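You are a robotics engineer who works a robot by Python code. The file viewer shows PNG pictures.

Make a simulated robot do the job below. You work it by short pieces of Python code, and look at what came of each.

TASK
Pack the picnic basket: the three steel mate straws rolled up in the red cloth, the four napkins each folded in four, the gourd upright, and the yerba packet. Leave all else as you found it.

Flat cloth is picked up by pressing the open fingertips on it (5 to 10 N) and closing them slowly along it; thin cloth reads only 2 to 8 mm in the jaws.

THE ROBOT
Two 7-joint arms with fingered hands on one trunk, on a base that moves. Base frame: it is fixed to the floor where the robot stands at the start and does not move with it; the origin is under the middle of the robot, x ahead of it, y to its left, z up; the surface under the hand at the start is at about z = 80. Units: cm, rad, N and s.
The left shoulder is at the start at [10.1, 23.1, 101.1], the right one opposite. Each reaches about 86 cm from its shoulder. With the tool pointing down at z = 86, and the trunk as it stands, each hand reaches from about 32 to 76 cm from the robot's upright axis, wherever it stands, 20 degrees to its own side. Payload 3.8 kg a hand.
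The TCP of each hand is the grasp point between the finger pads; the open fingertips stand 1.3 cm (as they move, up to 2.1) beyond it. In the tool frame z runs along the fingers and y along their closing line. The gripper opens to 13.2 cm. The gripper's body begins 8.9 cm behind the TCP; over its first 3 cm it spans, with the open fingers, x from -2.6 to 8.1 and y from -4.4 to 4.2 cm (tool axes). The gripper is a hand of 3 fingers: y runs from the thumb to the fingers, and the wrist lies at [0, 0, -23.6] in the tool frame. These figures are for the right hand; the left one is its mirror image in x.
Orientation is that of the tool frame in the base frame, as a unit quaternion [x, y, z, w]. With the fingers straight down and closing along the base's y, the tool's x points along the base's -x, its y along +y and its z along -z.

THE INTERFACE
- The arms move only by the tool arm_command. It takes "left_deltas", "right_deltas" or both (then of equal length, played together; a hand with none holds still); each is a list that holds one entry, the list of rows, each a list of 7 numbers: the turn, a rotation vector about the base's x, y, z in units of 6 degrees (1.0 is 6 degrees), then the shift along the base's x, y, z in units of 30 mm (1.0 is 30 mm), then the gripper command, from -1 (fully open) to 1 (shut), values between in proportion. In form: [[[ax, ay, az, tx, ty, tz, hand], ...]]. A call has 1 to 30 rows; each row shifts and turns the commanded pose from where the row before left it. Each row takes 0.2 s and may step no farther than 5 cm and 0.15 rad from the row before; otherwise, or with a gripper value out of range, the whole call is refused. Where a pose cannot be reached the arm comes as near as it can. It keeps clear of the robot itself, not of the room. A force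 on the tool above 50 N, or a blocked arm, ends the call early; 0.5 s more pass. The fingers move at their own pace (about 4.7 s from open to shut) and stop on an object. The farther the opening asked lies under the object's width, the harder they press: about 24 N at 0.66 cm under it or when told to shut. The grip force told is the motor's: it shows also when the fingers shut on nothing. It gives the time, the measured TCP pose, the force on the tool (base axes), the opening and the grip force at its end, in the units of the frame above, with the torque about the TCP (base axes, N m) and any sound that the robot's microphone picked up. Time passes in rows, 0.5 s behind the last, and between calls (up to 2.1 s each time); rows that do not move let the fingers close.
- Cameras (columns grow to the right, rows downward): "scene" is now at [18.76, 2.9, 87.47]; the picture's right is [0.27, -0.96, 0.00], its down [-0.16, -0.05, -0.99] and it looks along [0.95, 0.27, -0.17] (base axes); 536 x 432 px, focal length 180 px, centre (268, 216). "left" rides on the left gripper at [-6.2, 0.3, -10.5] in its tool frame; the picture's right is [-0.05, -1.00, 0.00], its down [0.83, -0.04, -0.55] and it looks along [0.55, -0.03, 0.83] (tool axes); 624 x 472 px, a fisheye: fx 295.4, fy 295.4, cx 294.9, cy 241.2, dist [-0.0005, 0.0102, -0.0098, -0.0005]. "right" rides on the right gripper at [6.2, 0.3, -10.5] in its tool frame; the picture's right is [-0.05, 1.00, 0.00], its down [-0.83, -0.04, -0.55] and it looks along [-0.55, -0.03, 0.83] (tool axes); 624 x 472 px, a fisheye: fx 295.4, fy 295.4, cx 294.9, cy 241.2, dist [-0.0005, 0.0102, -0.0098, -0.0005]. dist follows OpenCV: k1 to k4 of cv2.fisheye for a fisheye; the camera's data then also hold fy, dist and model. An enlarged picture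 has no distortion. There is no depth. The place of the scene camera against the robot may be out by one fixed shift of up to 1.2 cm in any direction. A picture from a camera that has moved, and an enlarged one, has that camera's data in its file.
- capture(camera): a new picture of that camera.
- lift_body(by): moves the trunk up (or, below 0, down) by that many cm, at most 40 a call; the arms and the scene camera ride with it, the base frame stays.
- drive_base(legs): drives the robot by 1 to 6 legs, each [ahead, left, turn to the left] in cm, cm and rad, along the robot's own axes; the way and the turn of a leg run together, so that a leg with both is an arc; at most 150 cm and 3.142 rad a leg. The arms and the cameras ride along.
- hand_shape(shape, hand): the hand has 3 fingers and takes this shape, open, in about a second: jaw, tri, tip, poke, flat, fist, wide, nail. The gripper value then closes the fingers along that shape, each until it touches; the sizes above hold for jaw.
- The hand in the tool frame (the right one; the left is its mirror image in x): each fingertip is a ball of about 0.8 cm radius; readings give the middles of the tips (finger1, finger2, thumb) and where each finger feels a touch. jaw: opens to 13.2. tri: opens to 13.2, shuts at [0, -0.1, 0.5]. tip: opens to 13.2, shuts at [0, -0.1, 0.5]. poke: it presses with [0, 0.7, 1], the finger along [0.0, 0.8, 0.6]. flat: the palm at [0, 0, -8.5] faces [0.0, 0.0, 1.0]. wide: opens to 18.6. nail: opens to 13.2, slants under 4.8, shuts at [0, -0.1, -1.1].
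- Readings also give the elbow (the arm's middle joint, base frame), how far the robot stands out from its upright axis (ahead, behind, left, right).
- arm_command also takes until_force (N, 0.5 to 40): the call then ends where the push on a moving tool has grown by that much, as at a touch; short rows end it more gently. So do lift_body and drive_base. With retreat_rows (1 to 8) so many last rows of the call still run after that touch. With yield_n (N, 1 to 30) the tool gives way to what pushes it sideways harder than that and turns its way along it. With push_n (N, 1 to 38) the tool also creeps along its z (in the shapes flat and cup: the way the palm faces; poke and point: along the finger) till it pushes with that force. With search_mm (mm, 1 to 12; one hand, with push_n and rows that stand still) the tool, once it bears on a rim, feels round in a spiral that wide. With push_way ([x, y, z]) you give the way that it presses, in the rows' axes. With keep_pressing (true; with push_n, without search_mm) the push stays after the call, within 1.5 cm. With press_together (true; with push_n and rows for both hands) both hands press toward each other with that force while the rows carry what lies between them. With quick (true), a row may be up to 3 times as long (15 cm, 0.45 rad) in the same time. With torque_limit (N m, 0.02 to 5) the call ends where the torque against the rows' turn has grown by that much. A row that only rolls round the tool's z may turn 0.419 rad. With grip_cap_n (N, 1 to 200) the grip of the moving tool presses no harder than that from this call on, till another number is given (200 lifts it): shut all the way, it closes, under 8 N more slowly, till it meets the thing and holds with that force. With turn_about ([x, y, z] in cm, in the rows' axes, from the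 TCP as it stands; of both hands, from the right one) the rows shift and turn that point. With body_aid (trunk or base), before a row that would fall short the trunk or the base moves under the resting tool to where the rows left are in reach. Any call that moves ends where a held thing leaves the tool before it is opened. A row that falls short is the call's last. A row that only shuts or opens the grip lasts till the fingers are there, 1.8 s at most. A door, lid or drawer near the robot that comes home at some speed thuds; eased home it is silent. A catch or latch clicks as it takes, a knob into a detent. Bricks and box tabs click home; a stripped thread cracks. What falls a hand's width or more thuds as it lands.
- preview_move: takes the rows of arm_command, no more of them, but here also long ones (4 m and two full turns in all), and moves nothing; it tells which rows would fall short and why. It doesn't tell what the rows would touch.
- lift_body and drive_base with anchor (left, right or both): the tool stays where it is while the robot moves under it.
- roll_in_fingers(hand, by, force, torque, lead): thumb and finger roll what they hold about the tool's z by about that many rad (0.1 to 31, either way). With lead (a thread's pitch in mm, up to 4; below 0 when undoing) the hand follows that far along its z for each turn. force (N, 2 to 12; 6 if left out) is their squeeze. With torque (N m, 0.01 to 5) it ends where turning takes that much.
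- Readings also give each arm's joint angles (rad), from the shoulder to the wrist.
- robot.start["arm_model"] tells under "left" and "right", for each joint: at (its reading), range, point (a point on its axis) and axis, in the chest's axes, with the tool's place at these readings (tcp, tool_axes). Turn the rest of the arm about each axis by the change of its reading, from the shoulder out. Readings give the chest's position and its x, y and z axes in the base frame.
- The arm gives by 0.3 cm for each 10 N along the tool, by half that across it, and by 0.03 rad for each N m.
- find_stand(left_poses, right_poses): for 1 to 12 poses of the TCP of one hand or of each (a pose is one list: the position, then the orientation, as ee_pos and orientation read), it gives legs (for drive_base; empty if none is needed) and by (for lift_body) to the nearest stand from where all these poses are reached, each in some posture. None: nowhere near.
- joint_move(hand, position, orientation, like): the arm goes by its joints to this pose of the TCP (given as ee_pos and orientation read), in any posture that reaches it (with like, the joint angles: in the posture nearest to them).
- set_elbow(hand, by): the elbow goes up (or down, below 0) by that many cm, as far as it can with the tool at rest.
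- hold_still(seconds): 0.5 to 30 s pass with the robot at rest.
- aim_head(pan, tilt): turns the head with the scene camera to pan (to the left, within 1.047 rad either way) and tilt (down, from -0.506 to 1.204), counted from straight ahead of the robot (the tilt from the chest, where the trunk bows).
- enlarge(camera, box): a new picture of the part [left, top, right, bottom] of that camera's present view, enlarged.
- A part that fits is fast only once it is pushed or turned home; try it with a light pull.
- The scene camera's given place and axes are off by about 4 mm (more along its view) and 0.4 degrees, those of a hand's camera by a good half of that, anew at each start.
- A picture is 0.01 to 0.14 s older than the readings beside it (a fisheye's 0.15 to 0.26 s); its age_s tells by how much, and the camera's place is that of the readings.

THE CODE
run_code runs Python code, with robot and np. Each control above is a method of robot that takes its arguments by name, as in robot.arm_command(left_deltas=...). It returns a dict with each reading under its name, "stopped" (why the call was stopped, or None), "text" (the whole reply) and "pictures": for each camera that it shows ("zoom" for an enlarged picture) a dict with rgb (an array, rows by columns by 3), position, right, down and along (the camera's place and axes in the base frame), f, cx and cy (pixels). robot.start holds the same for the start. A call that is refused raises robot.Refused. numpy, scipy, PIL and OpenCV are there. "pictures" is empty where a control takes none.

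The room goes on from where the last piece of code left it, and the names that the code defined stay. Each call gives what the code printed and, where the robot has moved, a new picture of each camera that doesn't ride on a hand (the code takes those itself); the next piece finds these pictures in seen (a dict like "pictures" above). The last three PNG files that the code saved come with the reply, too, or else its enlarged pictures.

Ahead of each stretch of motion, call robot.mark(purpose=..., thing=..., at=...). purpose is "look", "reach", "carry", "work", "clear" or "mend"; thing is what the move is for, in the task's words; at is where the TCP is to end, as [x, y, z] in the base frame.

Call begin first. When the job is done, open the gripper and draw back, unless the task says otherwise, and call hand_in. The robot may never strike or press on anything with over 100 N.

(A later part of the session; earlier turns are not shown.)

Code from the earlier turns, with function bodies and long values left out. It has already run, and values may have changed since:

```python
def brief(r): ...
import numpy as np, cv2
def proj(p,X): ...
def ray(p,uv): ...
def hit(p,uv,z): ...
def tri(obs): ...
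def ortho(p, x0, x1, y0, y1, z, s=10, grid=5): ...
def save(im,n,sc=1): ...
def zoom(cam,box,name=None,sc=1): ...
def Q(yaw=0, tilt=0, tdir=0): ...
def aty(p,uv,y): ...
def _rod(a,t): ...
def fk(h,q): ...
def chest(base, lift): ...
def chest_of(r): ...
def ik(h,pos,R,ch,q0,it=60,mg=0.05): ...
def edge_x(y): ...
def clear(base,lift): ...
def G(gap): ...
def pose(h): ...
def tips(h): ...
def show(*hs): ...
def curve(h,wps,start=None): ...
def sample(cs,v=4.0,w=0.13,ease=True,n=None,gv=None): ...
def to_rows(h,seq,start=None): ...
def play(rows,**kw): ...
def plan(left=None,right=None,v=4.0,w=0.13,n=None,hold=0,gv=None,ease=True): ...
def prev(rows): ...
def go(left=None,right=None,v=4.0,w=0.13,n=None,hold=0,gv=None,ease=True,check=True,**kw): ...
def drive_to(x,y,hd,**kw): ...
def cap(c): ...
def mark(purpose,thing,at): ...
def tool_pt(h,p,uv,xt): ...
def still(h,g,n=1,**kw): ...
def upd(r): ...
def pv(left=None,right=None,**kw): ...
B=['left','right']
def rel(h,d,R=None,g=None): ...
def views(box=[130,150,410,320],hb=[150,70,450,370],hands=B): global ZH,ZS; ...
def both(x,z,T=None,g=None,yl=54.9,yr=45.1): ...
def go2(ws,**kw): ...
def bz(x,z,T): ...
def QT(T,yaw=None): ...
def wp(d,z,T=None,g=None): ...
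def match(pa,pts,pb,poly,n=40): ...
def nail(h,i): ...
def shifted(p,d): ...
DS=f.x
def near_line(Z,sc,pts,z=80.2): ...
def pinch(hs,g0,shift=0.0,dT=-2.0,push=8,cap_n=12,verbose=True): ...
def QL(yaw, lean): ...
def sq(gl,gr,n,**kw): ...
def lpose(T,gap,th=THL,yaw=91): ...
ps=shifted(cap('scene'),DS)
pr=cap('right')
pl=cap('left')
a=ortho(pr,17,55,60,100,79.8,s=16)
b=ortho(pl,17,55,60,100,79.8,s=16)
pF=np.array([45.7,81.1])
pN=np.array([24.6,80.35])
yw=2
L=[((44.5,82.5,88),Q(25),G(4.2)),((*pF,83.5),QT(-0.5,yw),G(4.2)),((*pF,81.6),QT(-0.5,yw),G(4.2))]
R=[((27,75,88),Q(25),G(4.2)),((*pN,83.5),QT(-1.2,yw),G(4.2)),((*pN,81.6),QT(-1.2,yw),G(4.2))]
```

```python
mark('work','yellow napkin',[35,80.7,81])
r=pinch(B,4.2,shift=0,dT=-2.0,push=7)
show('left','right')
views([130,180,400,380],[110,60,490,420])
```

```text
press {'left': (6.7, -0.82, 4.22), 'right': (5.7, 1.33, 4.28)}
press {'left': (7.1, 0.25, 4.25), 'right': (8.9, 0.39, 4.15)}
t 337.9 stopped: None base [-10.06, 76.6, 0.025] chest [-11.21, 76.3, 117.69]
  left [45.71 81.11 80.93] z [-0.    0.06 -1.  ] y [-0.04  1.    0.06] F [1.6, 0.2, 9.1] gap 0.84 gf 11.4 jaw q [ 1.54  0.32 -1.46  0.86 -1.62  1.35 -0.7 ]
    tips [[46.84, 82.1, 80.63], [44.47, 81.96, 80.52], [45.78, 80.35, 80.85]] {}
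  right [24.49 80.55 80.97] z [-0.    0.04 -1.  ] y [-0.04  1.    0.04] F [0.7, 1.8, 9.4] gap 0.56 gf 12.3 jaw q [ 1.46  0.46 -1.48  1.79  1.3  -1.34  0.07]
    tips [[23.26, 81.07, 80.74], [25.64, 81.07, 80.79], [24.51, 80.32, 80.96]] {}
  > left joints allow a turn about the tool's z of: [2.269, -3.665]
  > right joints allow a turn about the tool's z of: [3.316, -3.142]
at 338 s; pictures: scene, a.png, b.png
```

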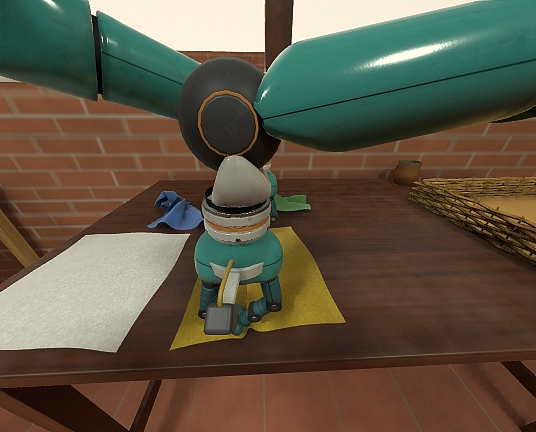

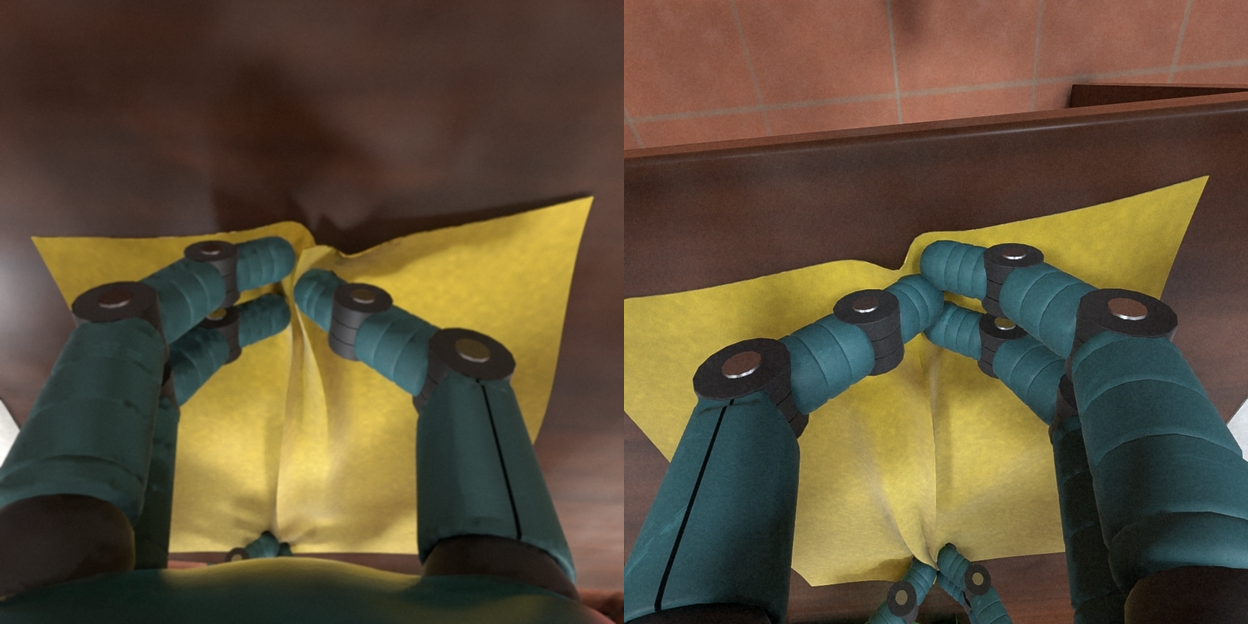

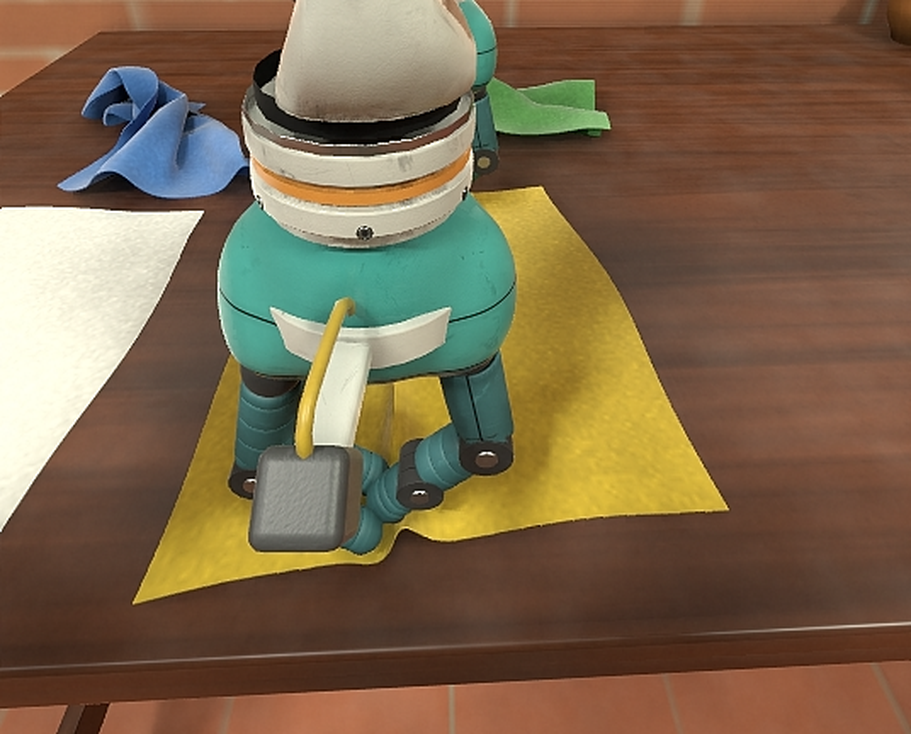

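```python
ps=shifted(cap('scene'),DS); pr=cap('right'); pl=cap('left')
a=ortho(pr,17,55,60,100,79.9,s=16); b=ortho(pl,17,55,60,100,79.9,s=16)
save(np.hstack([np.array(b),np.array(a)]),'b.png')
za=zoom('left',[250,190,350,290]); zb=zoom('right',[250,190,350,290])
save(np.hstack([za['rgb'],zb['rgb']]),'a.png')
z=zoom('scene',[215,300,285,350],'c.png',1.3)
```

```text
at 338 s; pictures: b.png, a.png, c.png
```

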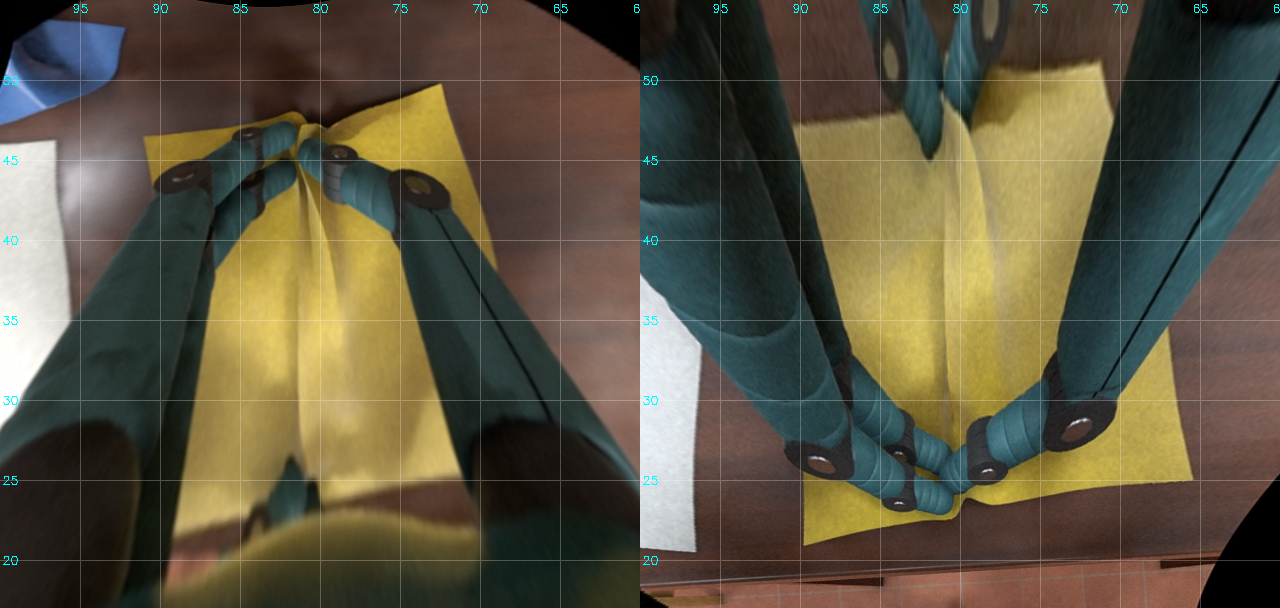

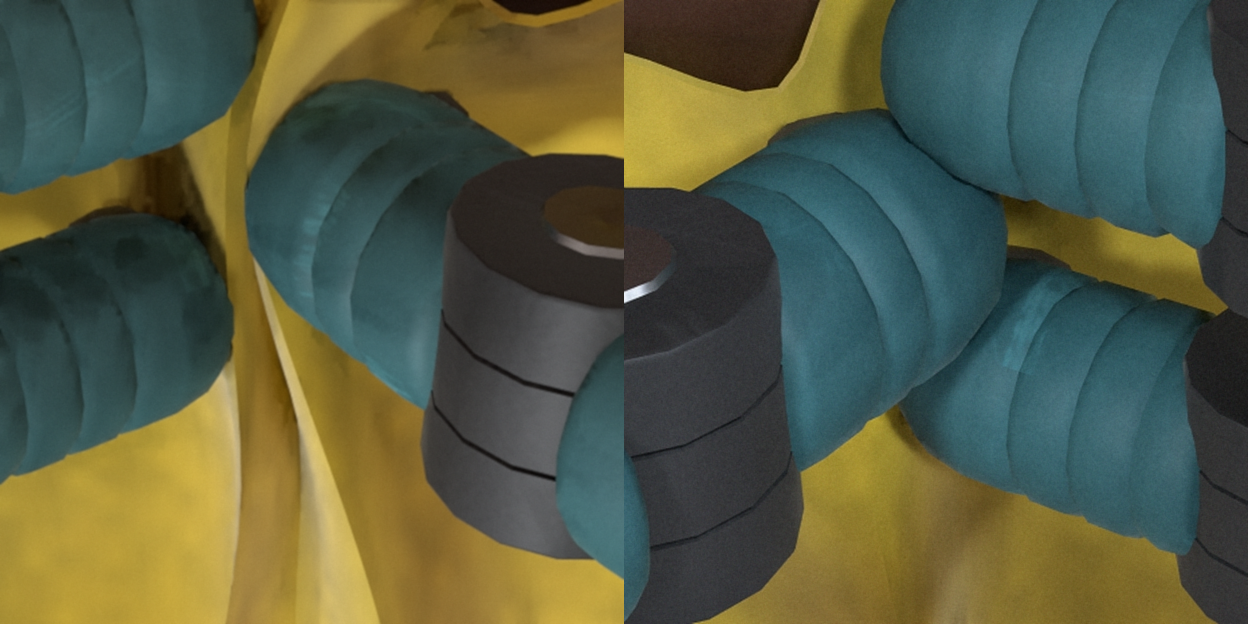

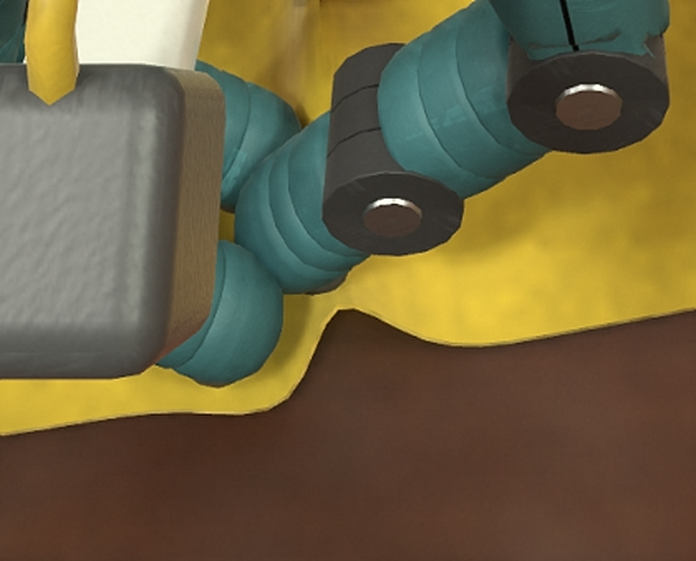

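```python
mark('mend','yellow napkin',[24.9,78.4,81.6])
r=go(right=[((24.5,80.5,81.9),None,G(0.6)),((24.9,78.45,81.9),QT(-2.5,6),G(4.2)),((24.9,78.45,81.6),QT(-2.5,6),G(4.2))],n=7)
show('right')
pr=cap('right')
save(ortho(pr,17,40,60,95,79.9,s=26),'b.png')
z=zoom('scene',[160,260,360,360],'c.png',1.7)
```

```text
t 339.7 stopped: None base [-10.06, 76.59, 0.025] chest [-11.14, 76.3, 117.69]
  right [24.94 78.26 81.35] z [ 0.    0.04 -1.  ] y [-0.1   0.99  0.04] F [0.5, 0.1, 1.0] gap 4.12 gf 0.1 jaw q [ 1.46  0.53 -1.48  1.85  1.3  -1.34 -0.  ]
    tips [[23.45, 80.93, 80.99], [25.85, 81.18, 80.95], [25.25, 75.19, 80.89]] {'right_touch': [None, None, [0.5, -3.31, 1.44]]}
  > right joints allow a turn about the tool's z of: [3.316, -2.967]
at 340 s; pictures: scene, b.png, c.png
```

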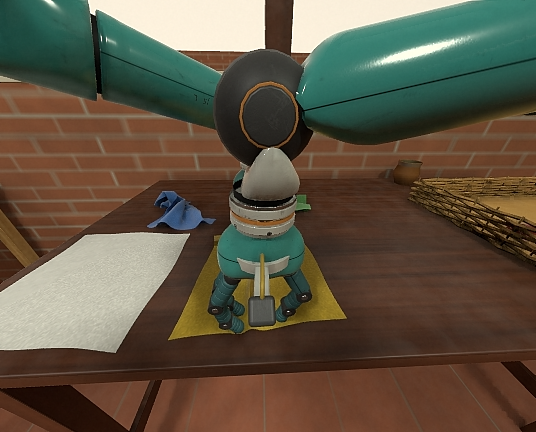

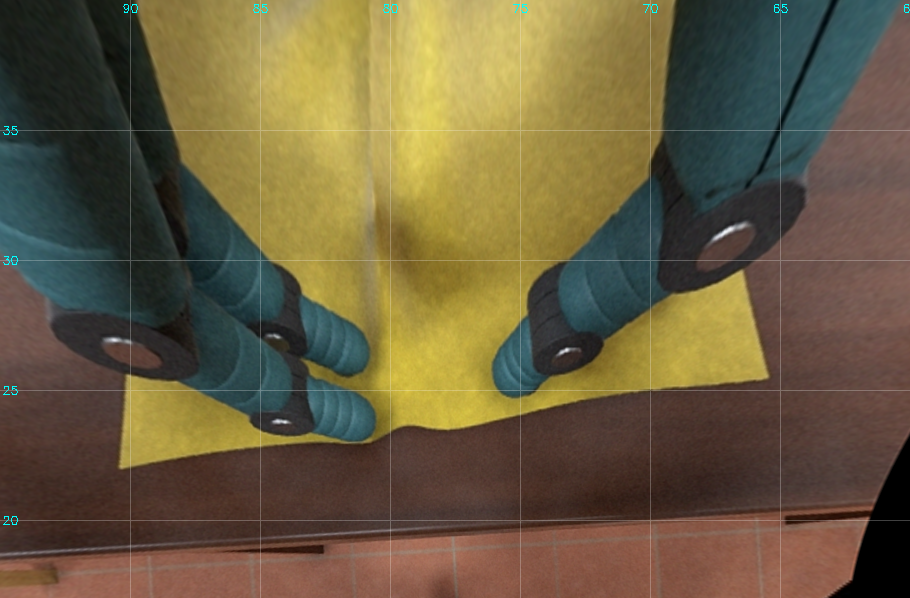

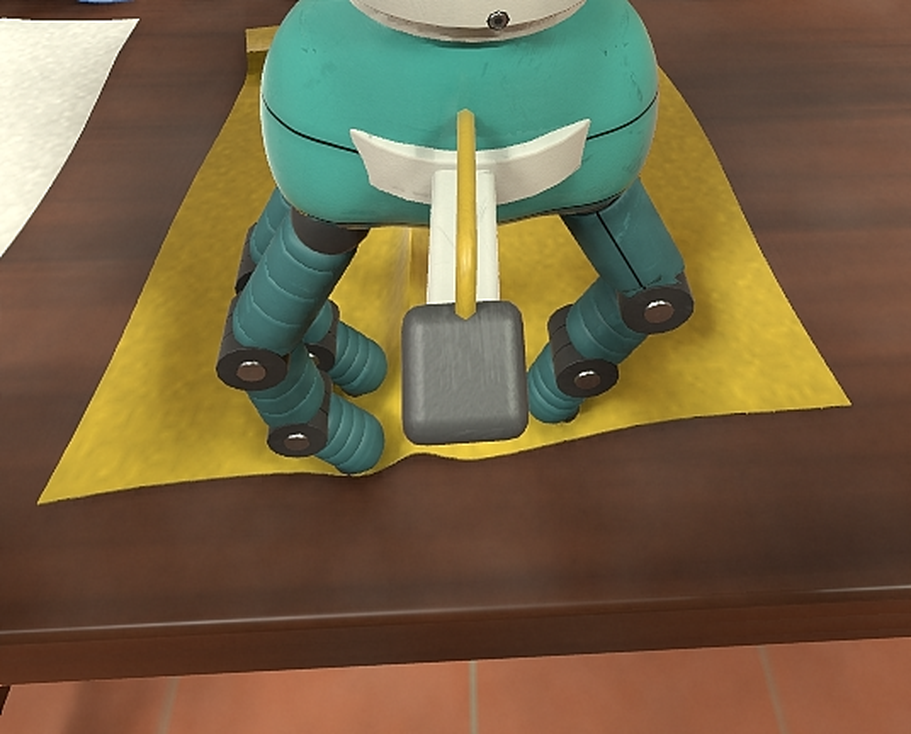

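```python
r=go(right=[((25.5,78.15,81.5),QT(-1.5,6),G(4.2))],n=2)
r=pinch('right',4.2,shift=-0.6,dT=-3.0,push=9)
show('right')
pr=cap('right')
save(ortho(pr,17,40,60,95,79.9,s=26),'b.png')
z=zoom('scene',[160,260,360,360],'c.png',1.7); z=zoom('right',[200,140,400,340],'a.png')
```

```text
press {'right': (9.2, 1.11, 4.22)}
press {'right': (8.6, 0.54, 4.22)}
press {'right': (9.7, 0.21, 3.97)}
t 345.3 stopped: None base [-10.06, 76.59, 0.025] chest [-11.18, 76.27, 117.68]
  right [25.35 79.41 81.01] z [-0.01  0.05 -1.  ] y [-0.1   0.99  0.05] F [0.1, -1.5, 9.1] gap 0.99 gf 11.9 jaw q [ 1.45  0.5  -1.47  1.8   1.3  -1.33 -0.03]
    tips [[24.11, 80.05, 80.71], [26.46, 80.2, 80.75], [25.43, 78.67, 80.95]] {}
  > right joints allow a turn about the tool's z of: [3.491, -2.967]
at 345 s; pictures: scene, b.png, c.png, a.png
```

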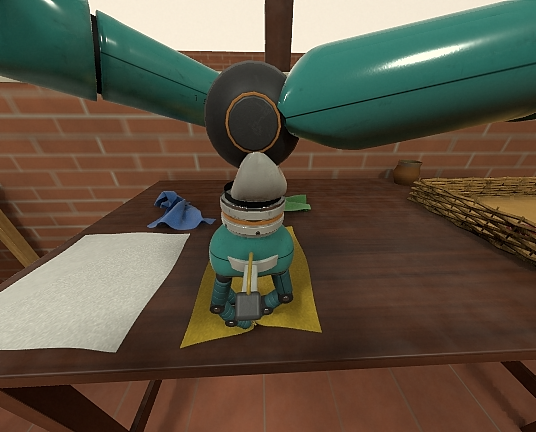

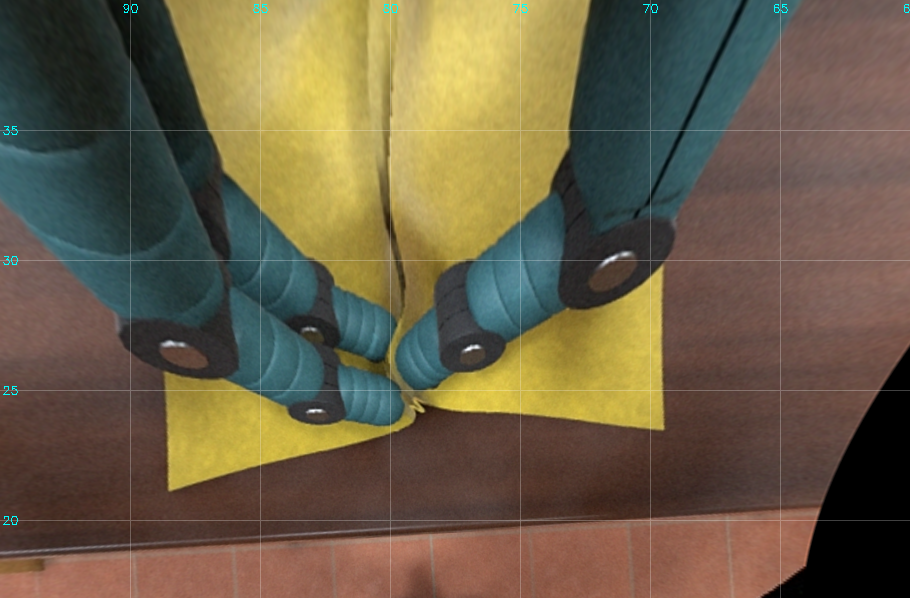

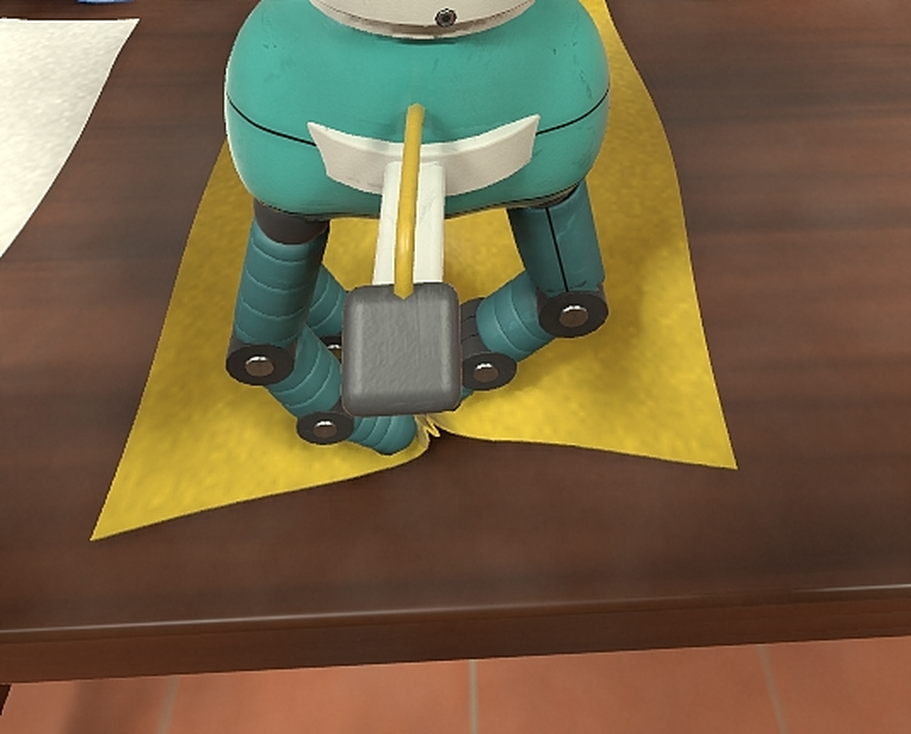

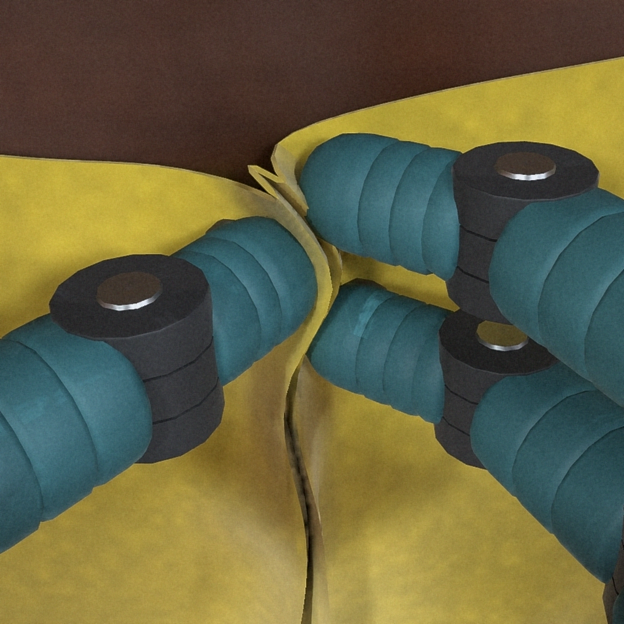

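```python
mark('work','yellow napkin',[35,73,93])
L=[((45.9,80.5,85),QT(-2,3),1),((46.0,77.5,90.5),QT(-2,2),1),((46.0,74.0,93),QT(-3,2),1)]
R=[((25.3,79.2,85),QT(-2,4),1),((25.2,76.6,90.5),QT(-2,2),1),((25.2,73.3,93),QT(-3,2),1)]
r=go(left=L,right=R,v=2.0)
show('left','right')
views([150,150,420,350],[110,60,490,420])
```

```text
t 348.2 stopped: None base [-10.06, 76.59, 0.025] chest [-11.09, 76.29, 117.69]
  left [45.95 74.   92.61] z [ 0.    0.05 -1.  ] y [-0.04  1.    0.05] F [-0.1, 0.2, 0.3] gap 0.65 gf 11.7 jaw q [ 1.76  0.21 -1.39  0.75 -1.53  1.52 -0.67]
    tips [[47.14, 74.84, 92.31], [44.75, 74.83, 92.19], [46.0, 73.32, 92.29]] {}
  right [25.2  73.33 92.68] z [-0.    0.05 -1.  ] y [-0.04  1.    0.05] F [0.8, 0.1, 0.2] gap 0.47 gf 12.0 jaw q [ 1.55  0.76 -1.29  2.06  1.52 -1.48  0.03]
    tips [[23.96, 74.06, 92.37], [26.36, 74.22, 92.33], [25.18, 72.83, 92.47]] {}
  > left joints allow a turn about the tool's z of: [2.269, -3.665]
  > right joints allow a turn about the tool's z of: [2.967, -2.967]
at 349 s; pictures: scene, a.png, b.png
```

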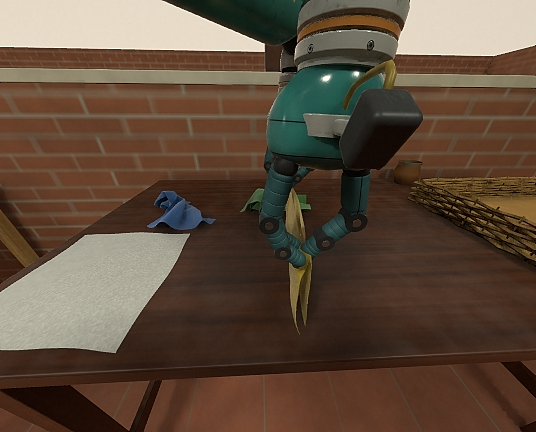

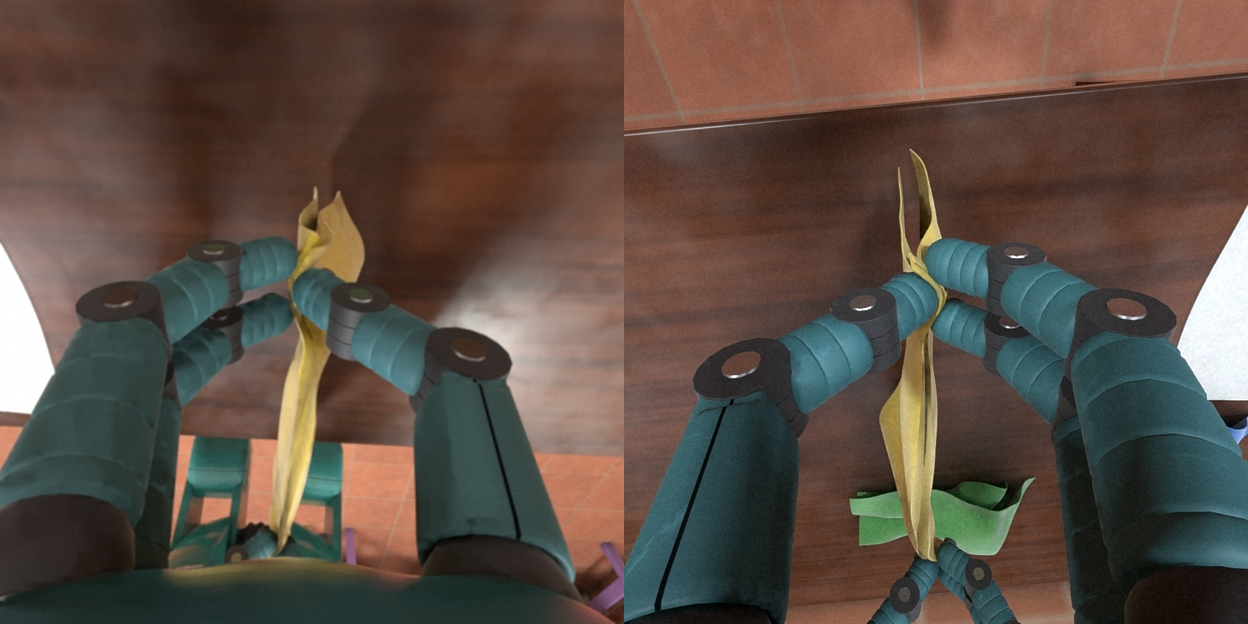

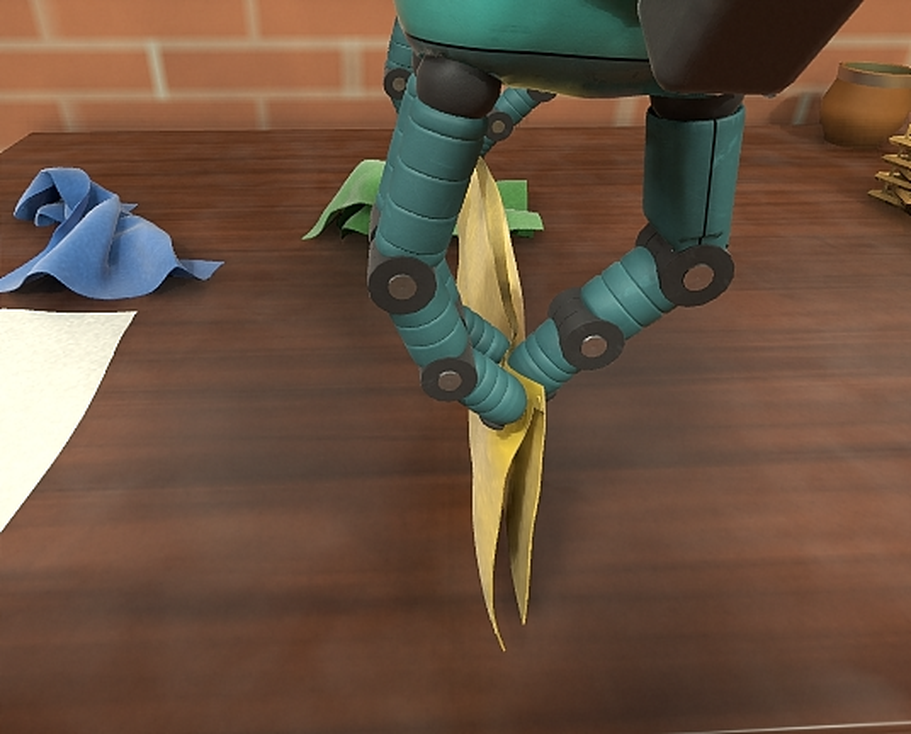

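```python
W=[(2.8,91.0,2),(6.5,88.2,8),(10.5,85.2,16),(13.3,83.0,22),(14.6,82.0,24)]
L=[((45.9-0.035*d,74.0+d,z),QT(T,2),1) for d,z,T in W]; R=[((25.1-0.035*d+0.3,73.3+d,z),QT(T,2),1) for d,z,T in W]
L=[((p[0]+0.3,p[1],p[2]),Rr_,g) for p,Rr_,g in L]
print(pv(L,R,v=1.6))
r=go(left=L,right=R,v=1.6)
show('left','right')
views([130,170,400,370],[110,60,490,420])
```

```text
(13, ['every row is in reach'])
t 351.7 stopped: None base [-10.06, 76.59, 0.025] chest [-11.11, 76.26, 117.71]
  left [45.76 88.61 81.99] z [ 0.01 -0.4  -0.92] y [-0.03  0.91 -0.4 ] F [-0.8, 0.9, 0.1] gap 0.53 gf 11.8 jaw q [ 1.3   0.73 -1.21  1.16 -1.41  1.13 -1.  ]
    tips [[46.92, 89.06, 81.36], [44.57, 89.16, 81.23], [45.8, 87.85, 82.01]] {}
  right [24.88 87.86 81.98] z [ 0.01 -0.4  -0.92] y [-0.03  0.91 -0.4 ] F [0.9, 0.1, -0.2] gap 0.47 gf 12.0 jaw q [ 1.65 -0.11 -1.55  1.06  1.48 -1.7  -0.06]
    tips [[23.65, 88.37, 81.36], [26.05, 88.5, 81.28], [24.86, 87.32, 82.02]] {}
  > left joints allow a turn about the tool's z of: [1.92, -4.014]
  > right joints allow a turn about the tool's z of: [2.967, -2.793]
at 352 s; pictures: scene, a.png, b.png
```

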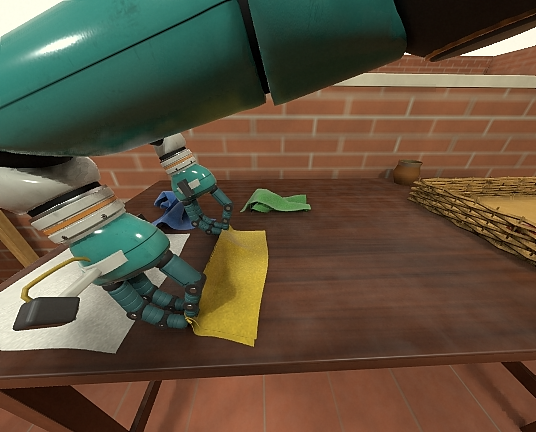

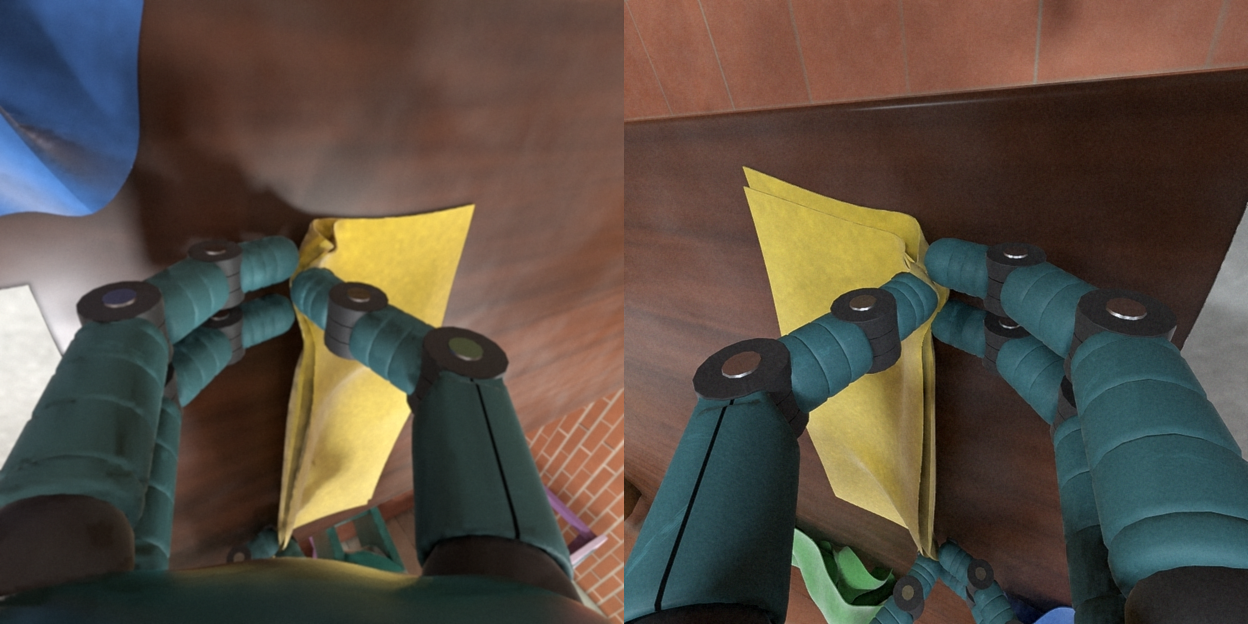

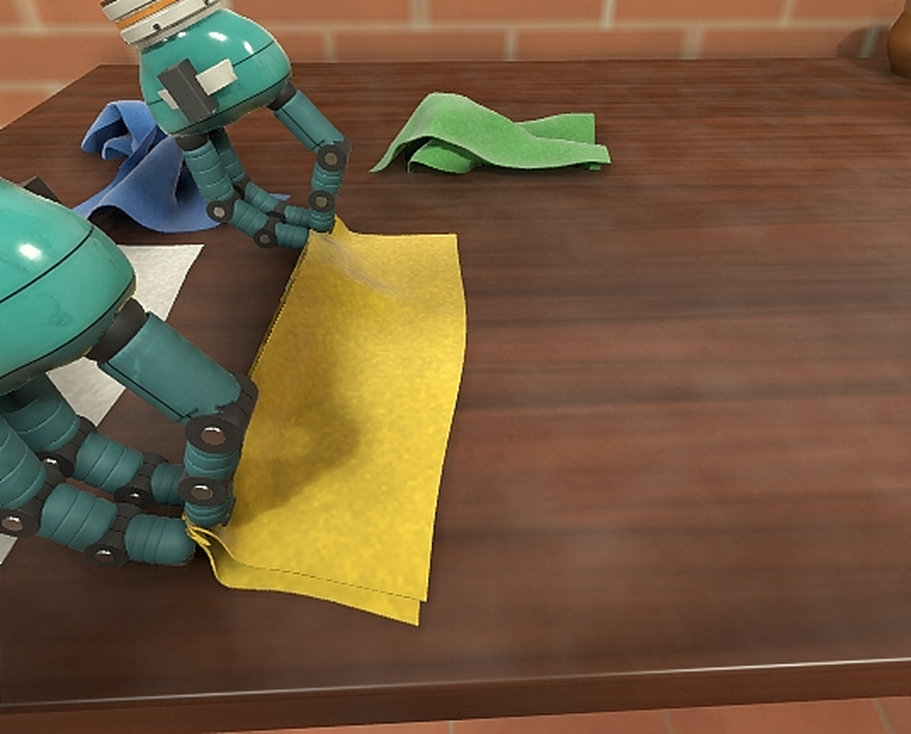

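```python
mark('reach','yellow napkin',[35.5,82,86])
L=[((45.75,89.6,82.1),QT(16,2),G(2.2)),((45.7,91.0,82.5),QT(10,2),G(3.0)),((45.2,91.0,86),QT(0,10),G(4)),((35.8,88.0,87),Q(92),G(4.4))]
R=[((24.85,88.9,82.1),QT(16,2),G(2.2)),((24.8,90.3,82.5),QT(10,2),G(3.0)),((25.0,88.5,86),QT(0,10),G(4)),((35.5,76.5,87),Q(92),G(4.4))]
r=go(left=L[:2],right=R[:2],n=5)
Lm=((41.5,90.5,87.5),Q(50),G(4.2)); Rm=((28.5,79.5,87.5),Q(50),G(4.2))
print(pv([L[2],Lm,L[3]],[R[2],Rm,R[3]],v=3))
r=go(left=[L[2],Lm,L[3]],right=[R[2],Rm,R[3]],v=3)
show('left','right')
ps=shifted(cap('scene'),DS); pr=cap('right'); pl=cap('left')
a=ortho(pr,18,52,70,95,80.0,s=20); b=ortho(pl,18,52,70,95,80.0,s=20); c=ortho(ps,18,52,70,95,80.0,s=20)
save(np.hstack([np.array(b),np.array(a),np.array(c)]),'c.png')
views([150,200,350,370],[110,60,490,420])
```

```text
(14, ['every row is in reach'])
t 356.9 stopped: None base [-10.06, 76.59, 0.025] chest [-11.14, 76.29, 117.73]
  left [35.76 87.9  87.  ] z [ 0.  0. -1.] y [-1.   -0.04  0.  ] F [0.3, -0.1, -0.2] gap 4.34 gf 0.1 jaw q [ 1.49  0.8  -1.37  1.69 -1.67  1.4   1.22]
    tips [[32.71, 88.91, 86.49], [32.82, 86.52, 86.51], [38.93, 88.07, 86.57]] {}
  right [35.48 76.5  87.02] z [-0.  0. -1.] y [-1.   -0.04  0.  ] F [0.4, -0.1, 0.6] gap 4.31 gf 0.0 jaw q [ 1.58  0.56 -1.43  1.53  1.51 -1.38 -1.85]
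    tips [[32.48, 75.19, 86.56], [32.39, 77.57, 86.5], [38.6, 76.62, 86.62]] {}
  > left joints allow a turn about the tool's z of: [4.189, -1.745]
  > right joints allow a turn about the tool's z of: [4.887, -1.047]
at 357 s; pictures: scene, c.png, a.png, b.png
```

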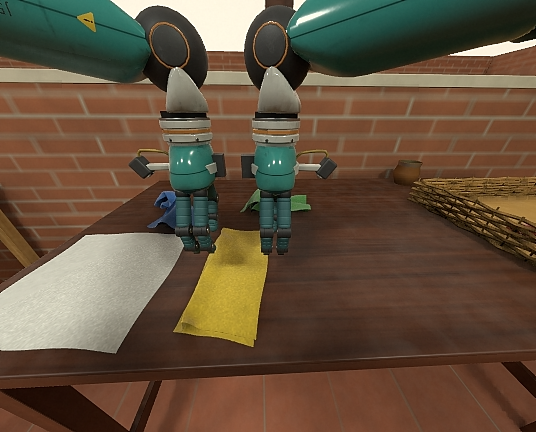

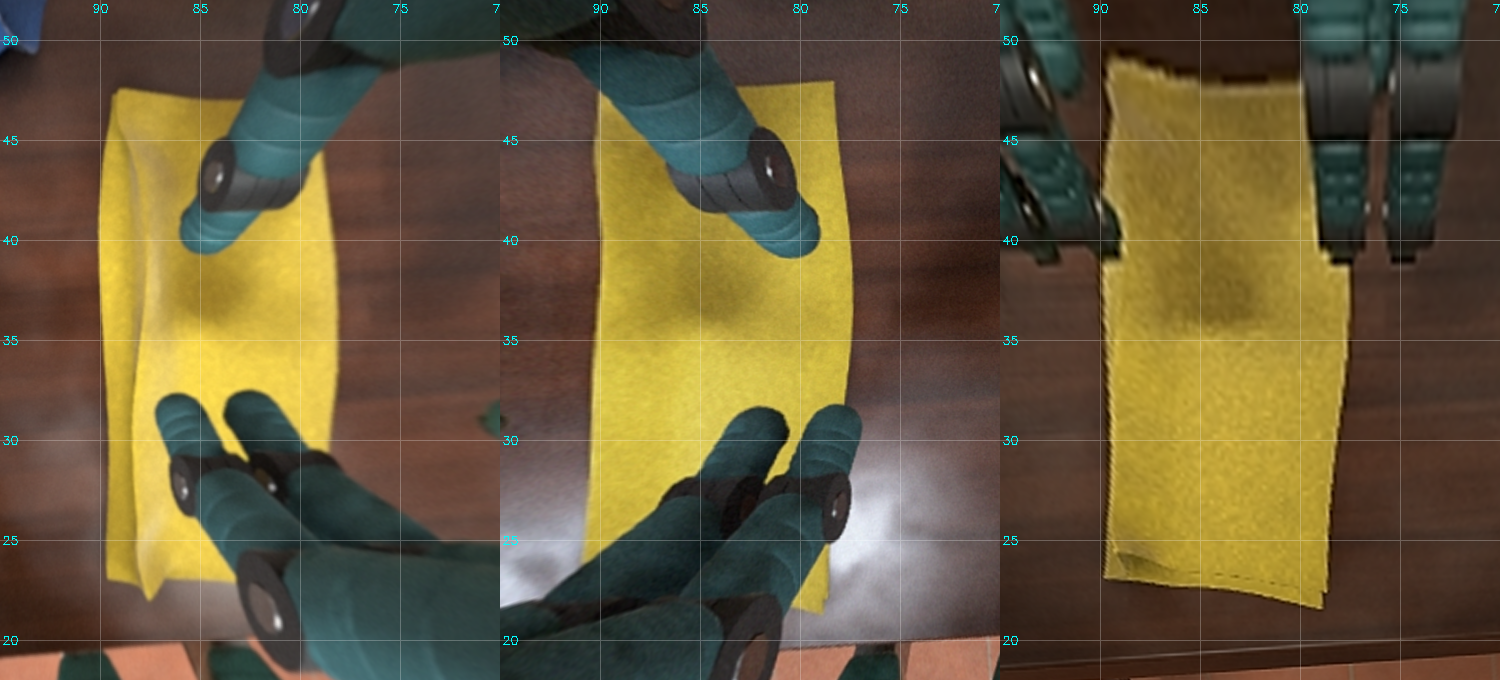

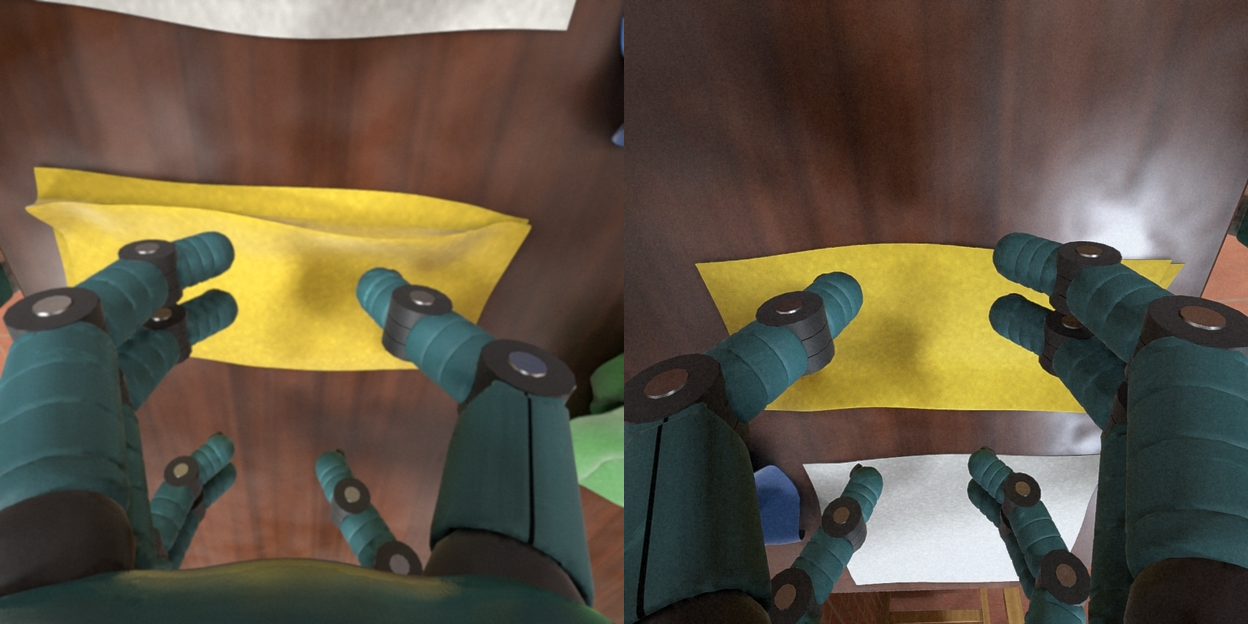

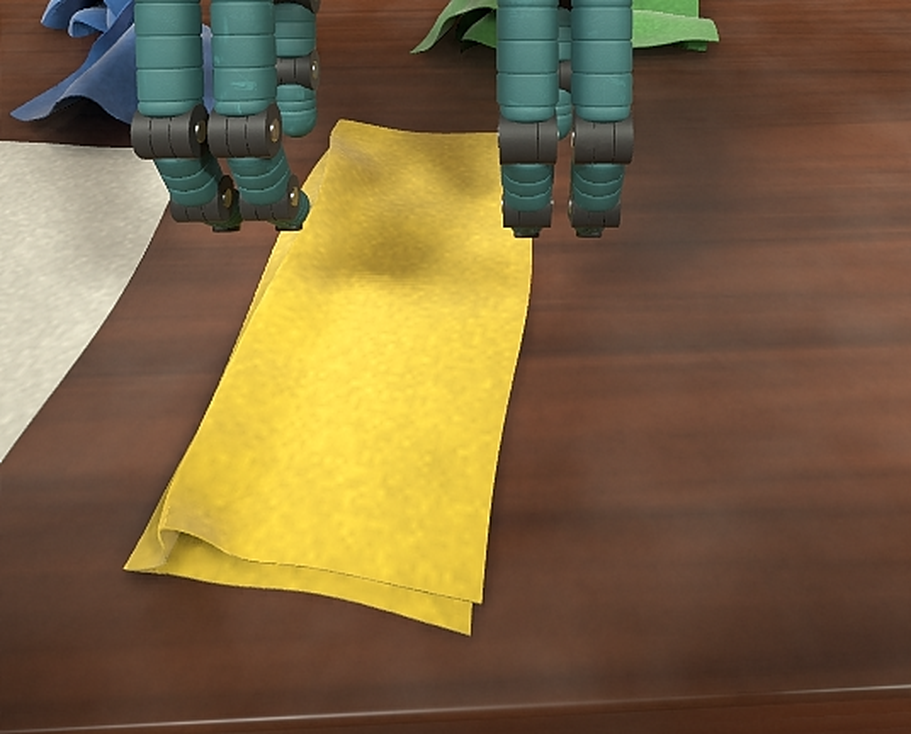

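```python
L=[((35.2,88.7,81.7),QT(-1.2,90),G(4.4))]; R=[((35.0,78.9,81.7),QT(-0.5,90),G(4.4))]
print(pv(L,R,v=2))
r=go(left=L,right=R,v=2)
mark('work','yellow napkin',[35,83.8,81])
r=pinch(B,4.4,shift=0,dT=-3.0,push=9)
show('left','right')
views([150,200,350,370],[150,100,450,400])
```

```text
(4, ['every row is in reach'])
press {'left': (10.9, 0.43, 4.4), 'right': (11.3, -0.09, 4.4)}
t 361.9 stopped: None base [-10.06, 76.59, 0.025] chest [-11.2, 76.26, 117.69]
  left [35.18 88.62 81.02] z [-0.07 -0.   -1.  ] y [-1.    0.    0.07] F [-0.4, 0.2, 9.2] gap 0.96 gf 12.0 jaw q [ 1.4   0.75 -1.41  1.57 -1.68  1.35  1.09]
    tips [[34.6, 89.71, 80.82], [33.95, 87.45, 80.72], [36.04, 88.63, 80.82]] {}
  right [34.92 78.96 81.02] z [-0.06  0.   -1.  ] y [-1.   -0.    0.06] F [-0.8, 0.9, 7.7] gap 0.84 gf 12.3 jaw q [ 1.52  0.42 -1.47  1.36  1.5  -1.33 -1.87]
    tips [[34.33, 77.76, 80.75], [34.01, 80.18, 80.76], [35.6, 78.95, 80.89]] {}
  > left joints allow a turn about the tool's z of: [4.014, -1.92]
  > right joints allow a turn about the tool's z of: [4.887, -1.047]
at 362 s; pictures: scene, a.png, b.png
```

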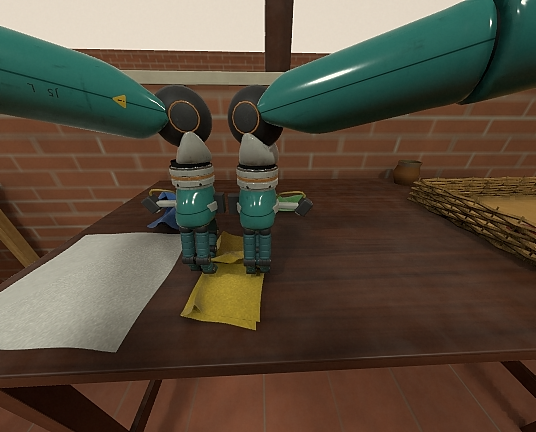

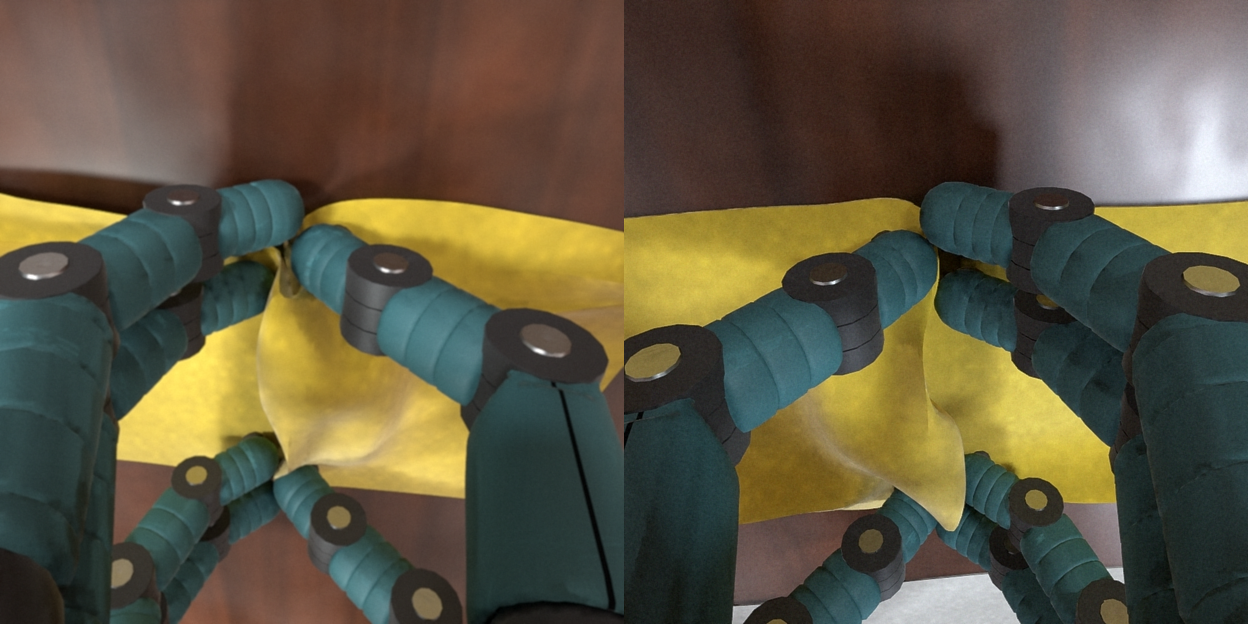

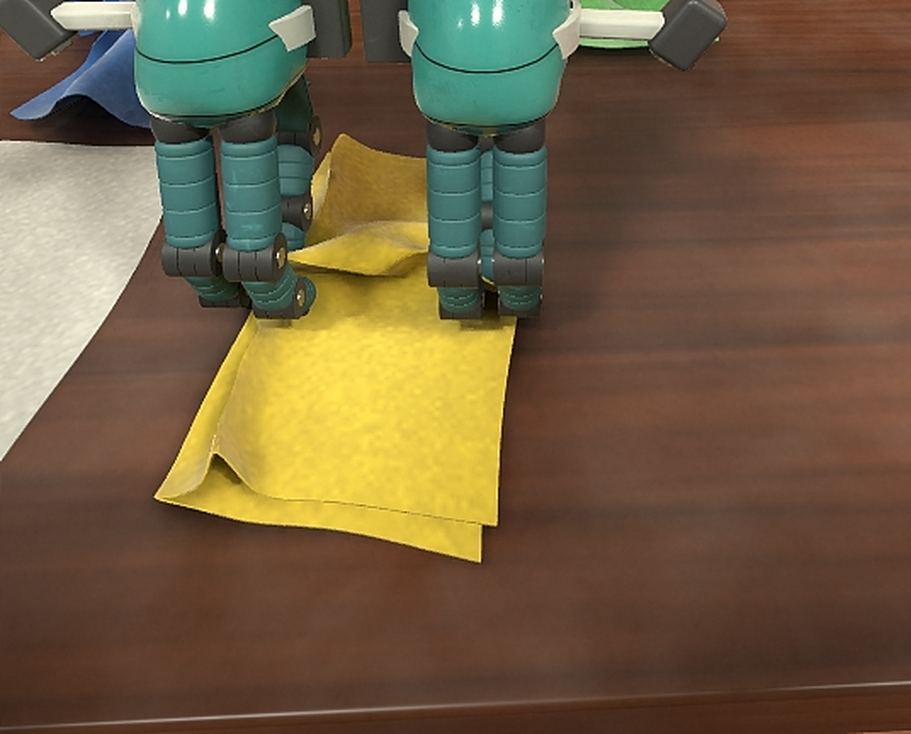

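```python
mark('carry','yellow napkin',[35,83.8,93])
L=[((35.2,88.8,85),QT(-2,90),1),((35.2,88.9,93.5),Q(90),1)]; R=[((35.0,78.8,85),QT(-2,90),1),((35.0,78.7,93.5),Q(90),1)]
r=go(left=L,right=R,v=1.8)
show('left','right')
views([150,150,350,350],[150,100,450,400])
```

```text
t 364.0 stopped: None base [-10.06, 76.59, 0.025] chest [-11.15, 76.27, 117.74]
  left [35.17 88.98 93.04] z [-0.01  0.   -1.  ] y [-1.    0.    0.01] F [0.3, -0.6, -0.2] gap 0.25 gf 11.6 jaw q [ 1.55  0.88 -1.3   1.75 -1.57  1.49  1.17]
    tips [[34.92, 90.22, 92.67], [34.37, 87.84, 92.66], [35.65, 89.01, 92.96]] {}
  right [35.1  78.64 93.16] z [-0.01 -0.   -1.  ] y [-1.   -0.    0.01] F [0.1, 0.8, 0.1] gap 0.25 gf 12.1 jaw q [ 1.68  0.54 -1.36  1.52  1.6  -1.48 -1.79]
    tips [[34.78, 77.48, 92.88], [34.25, 79.87, 92.74], [35.6, 78.66, 93.07]] {}
  > left joints allow a turn about the tool's z of: [4.189, -1.745]
  > right joints allow a turn about the tool's z of: [4.712, -1.222]
at 365 s; pictures: scene, a.png, b.png
```

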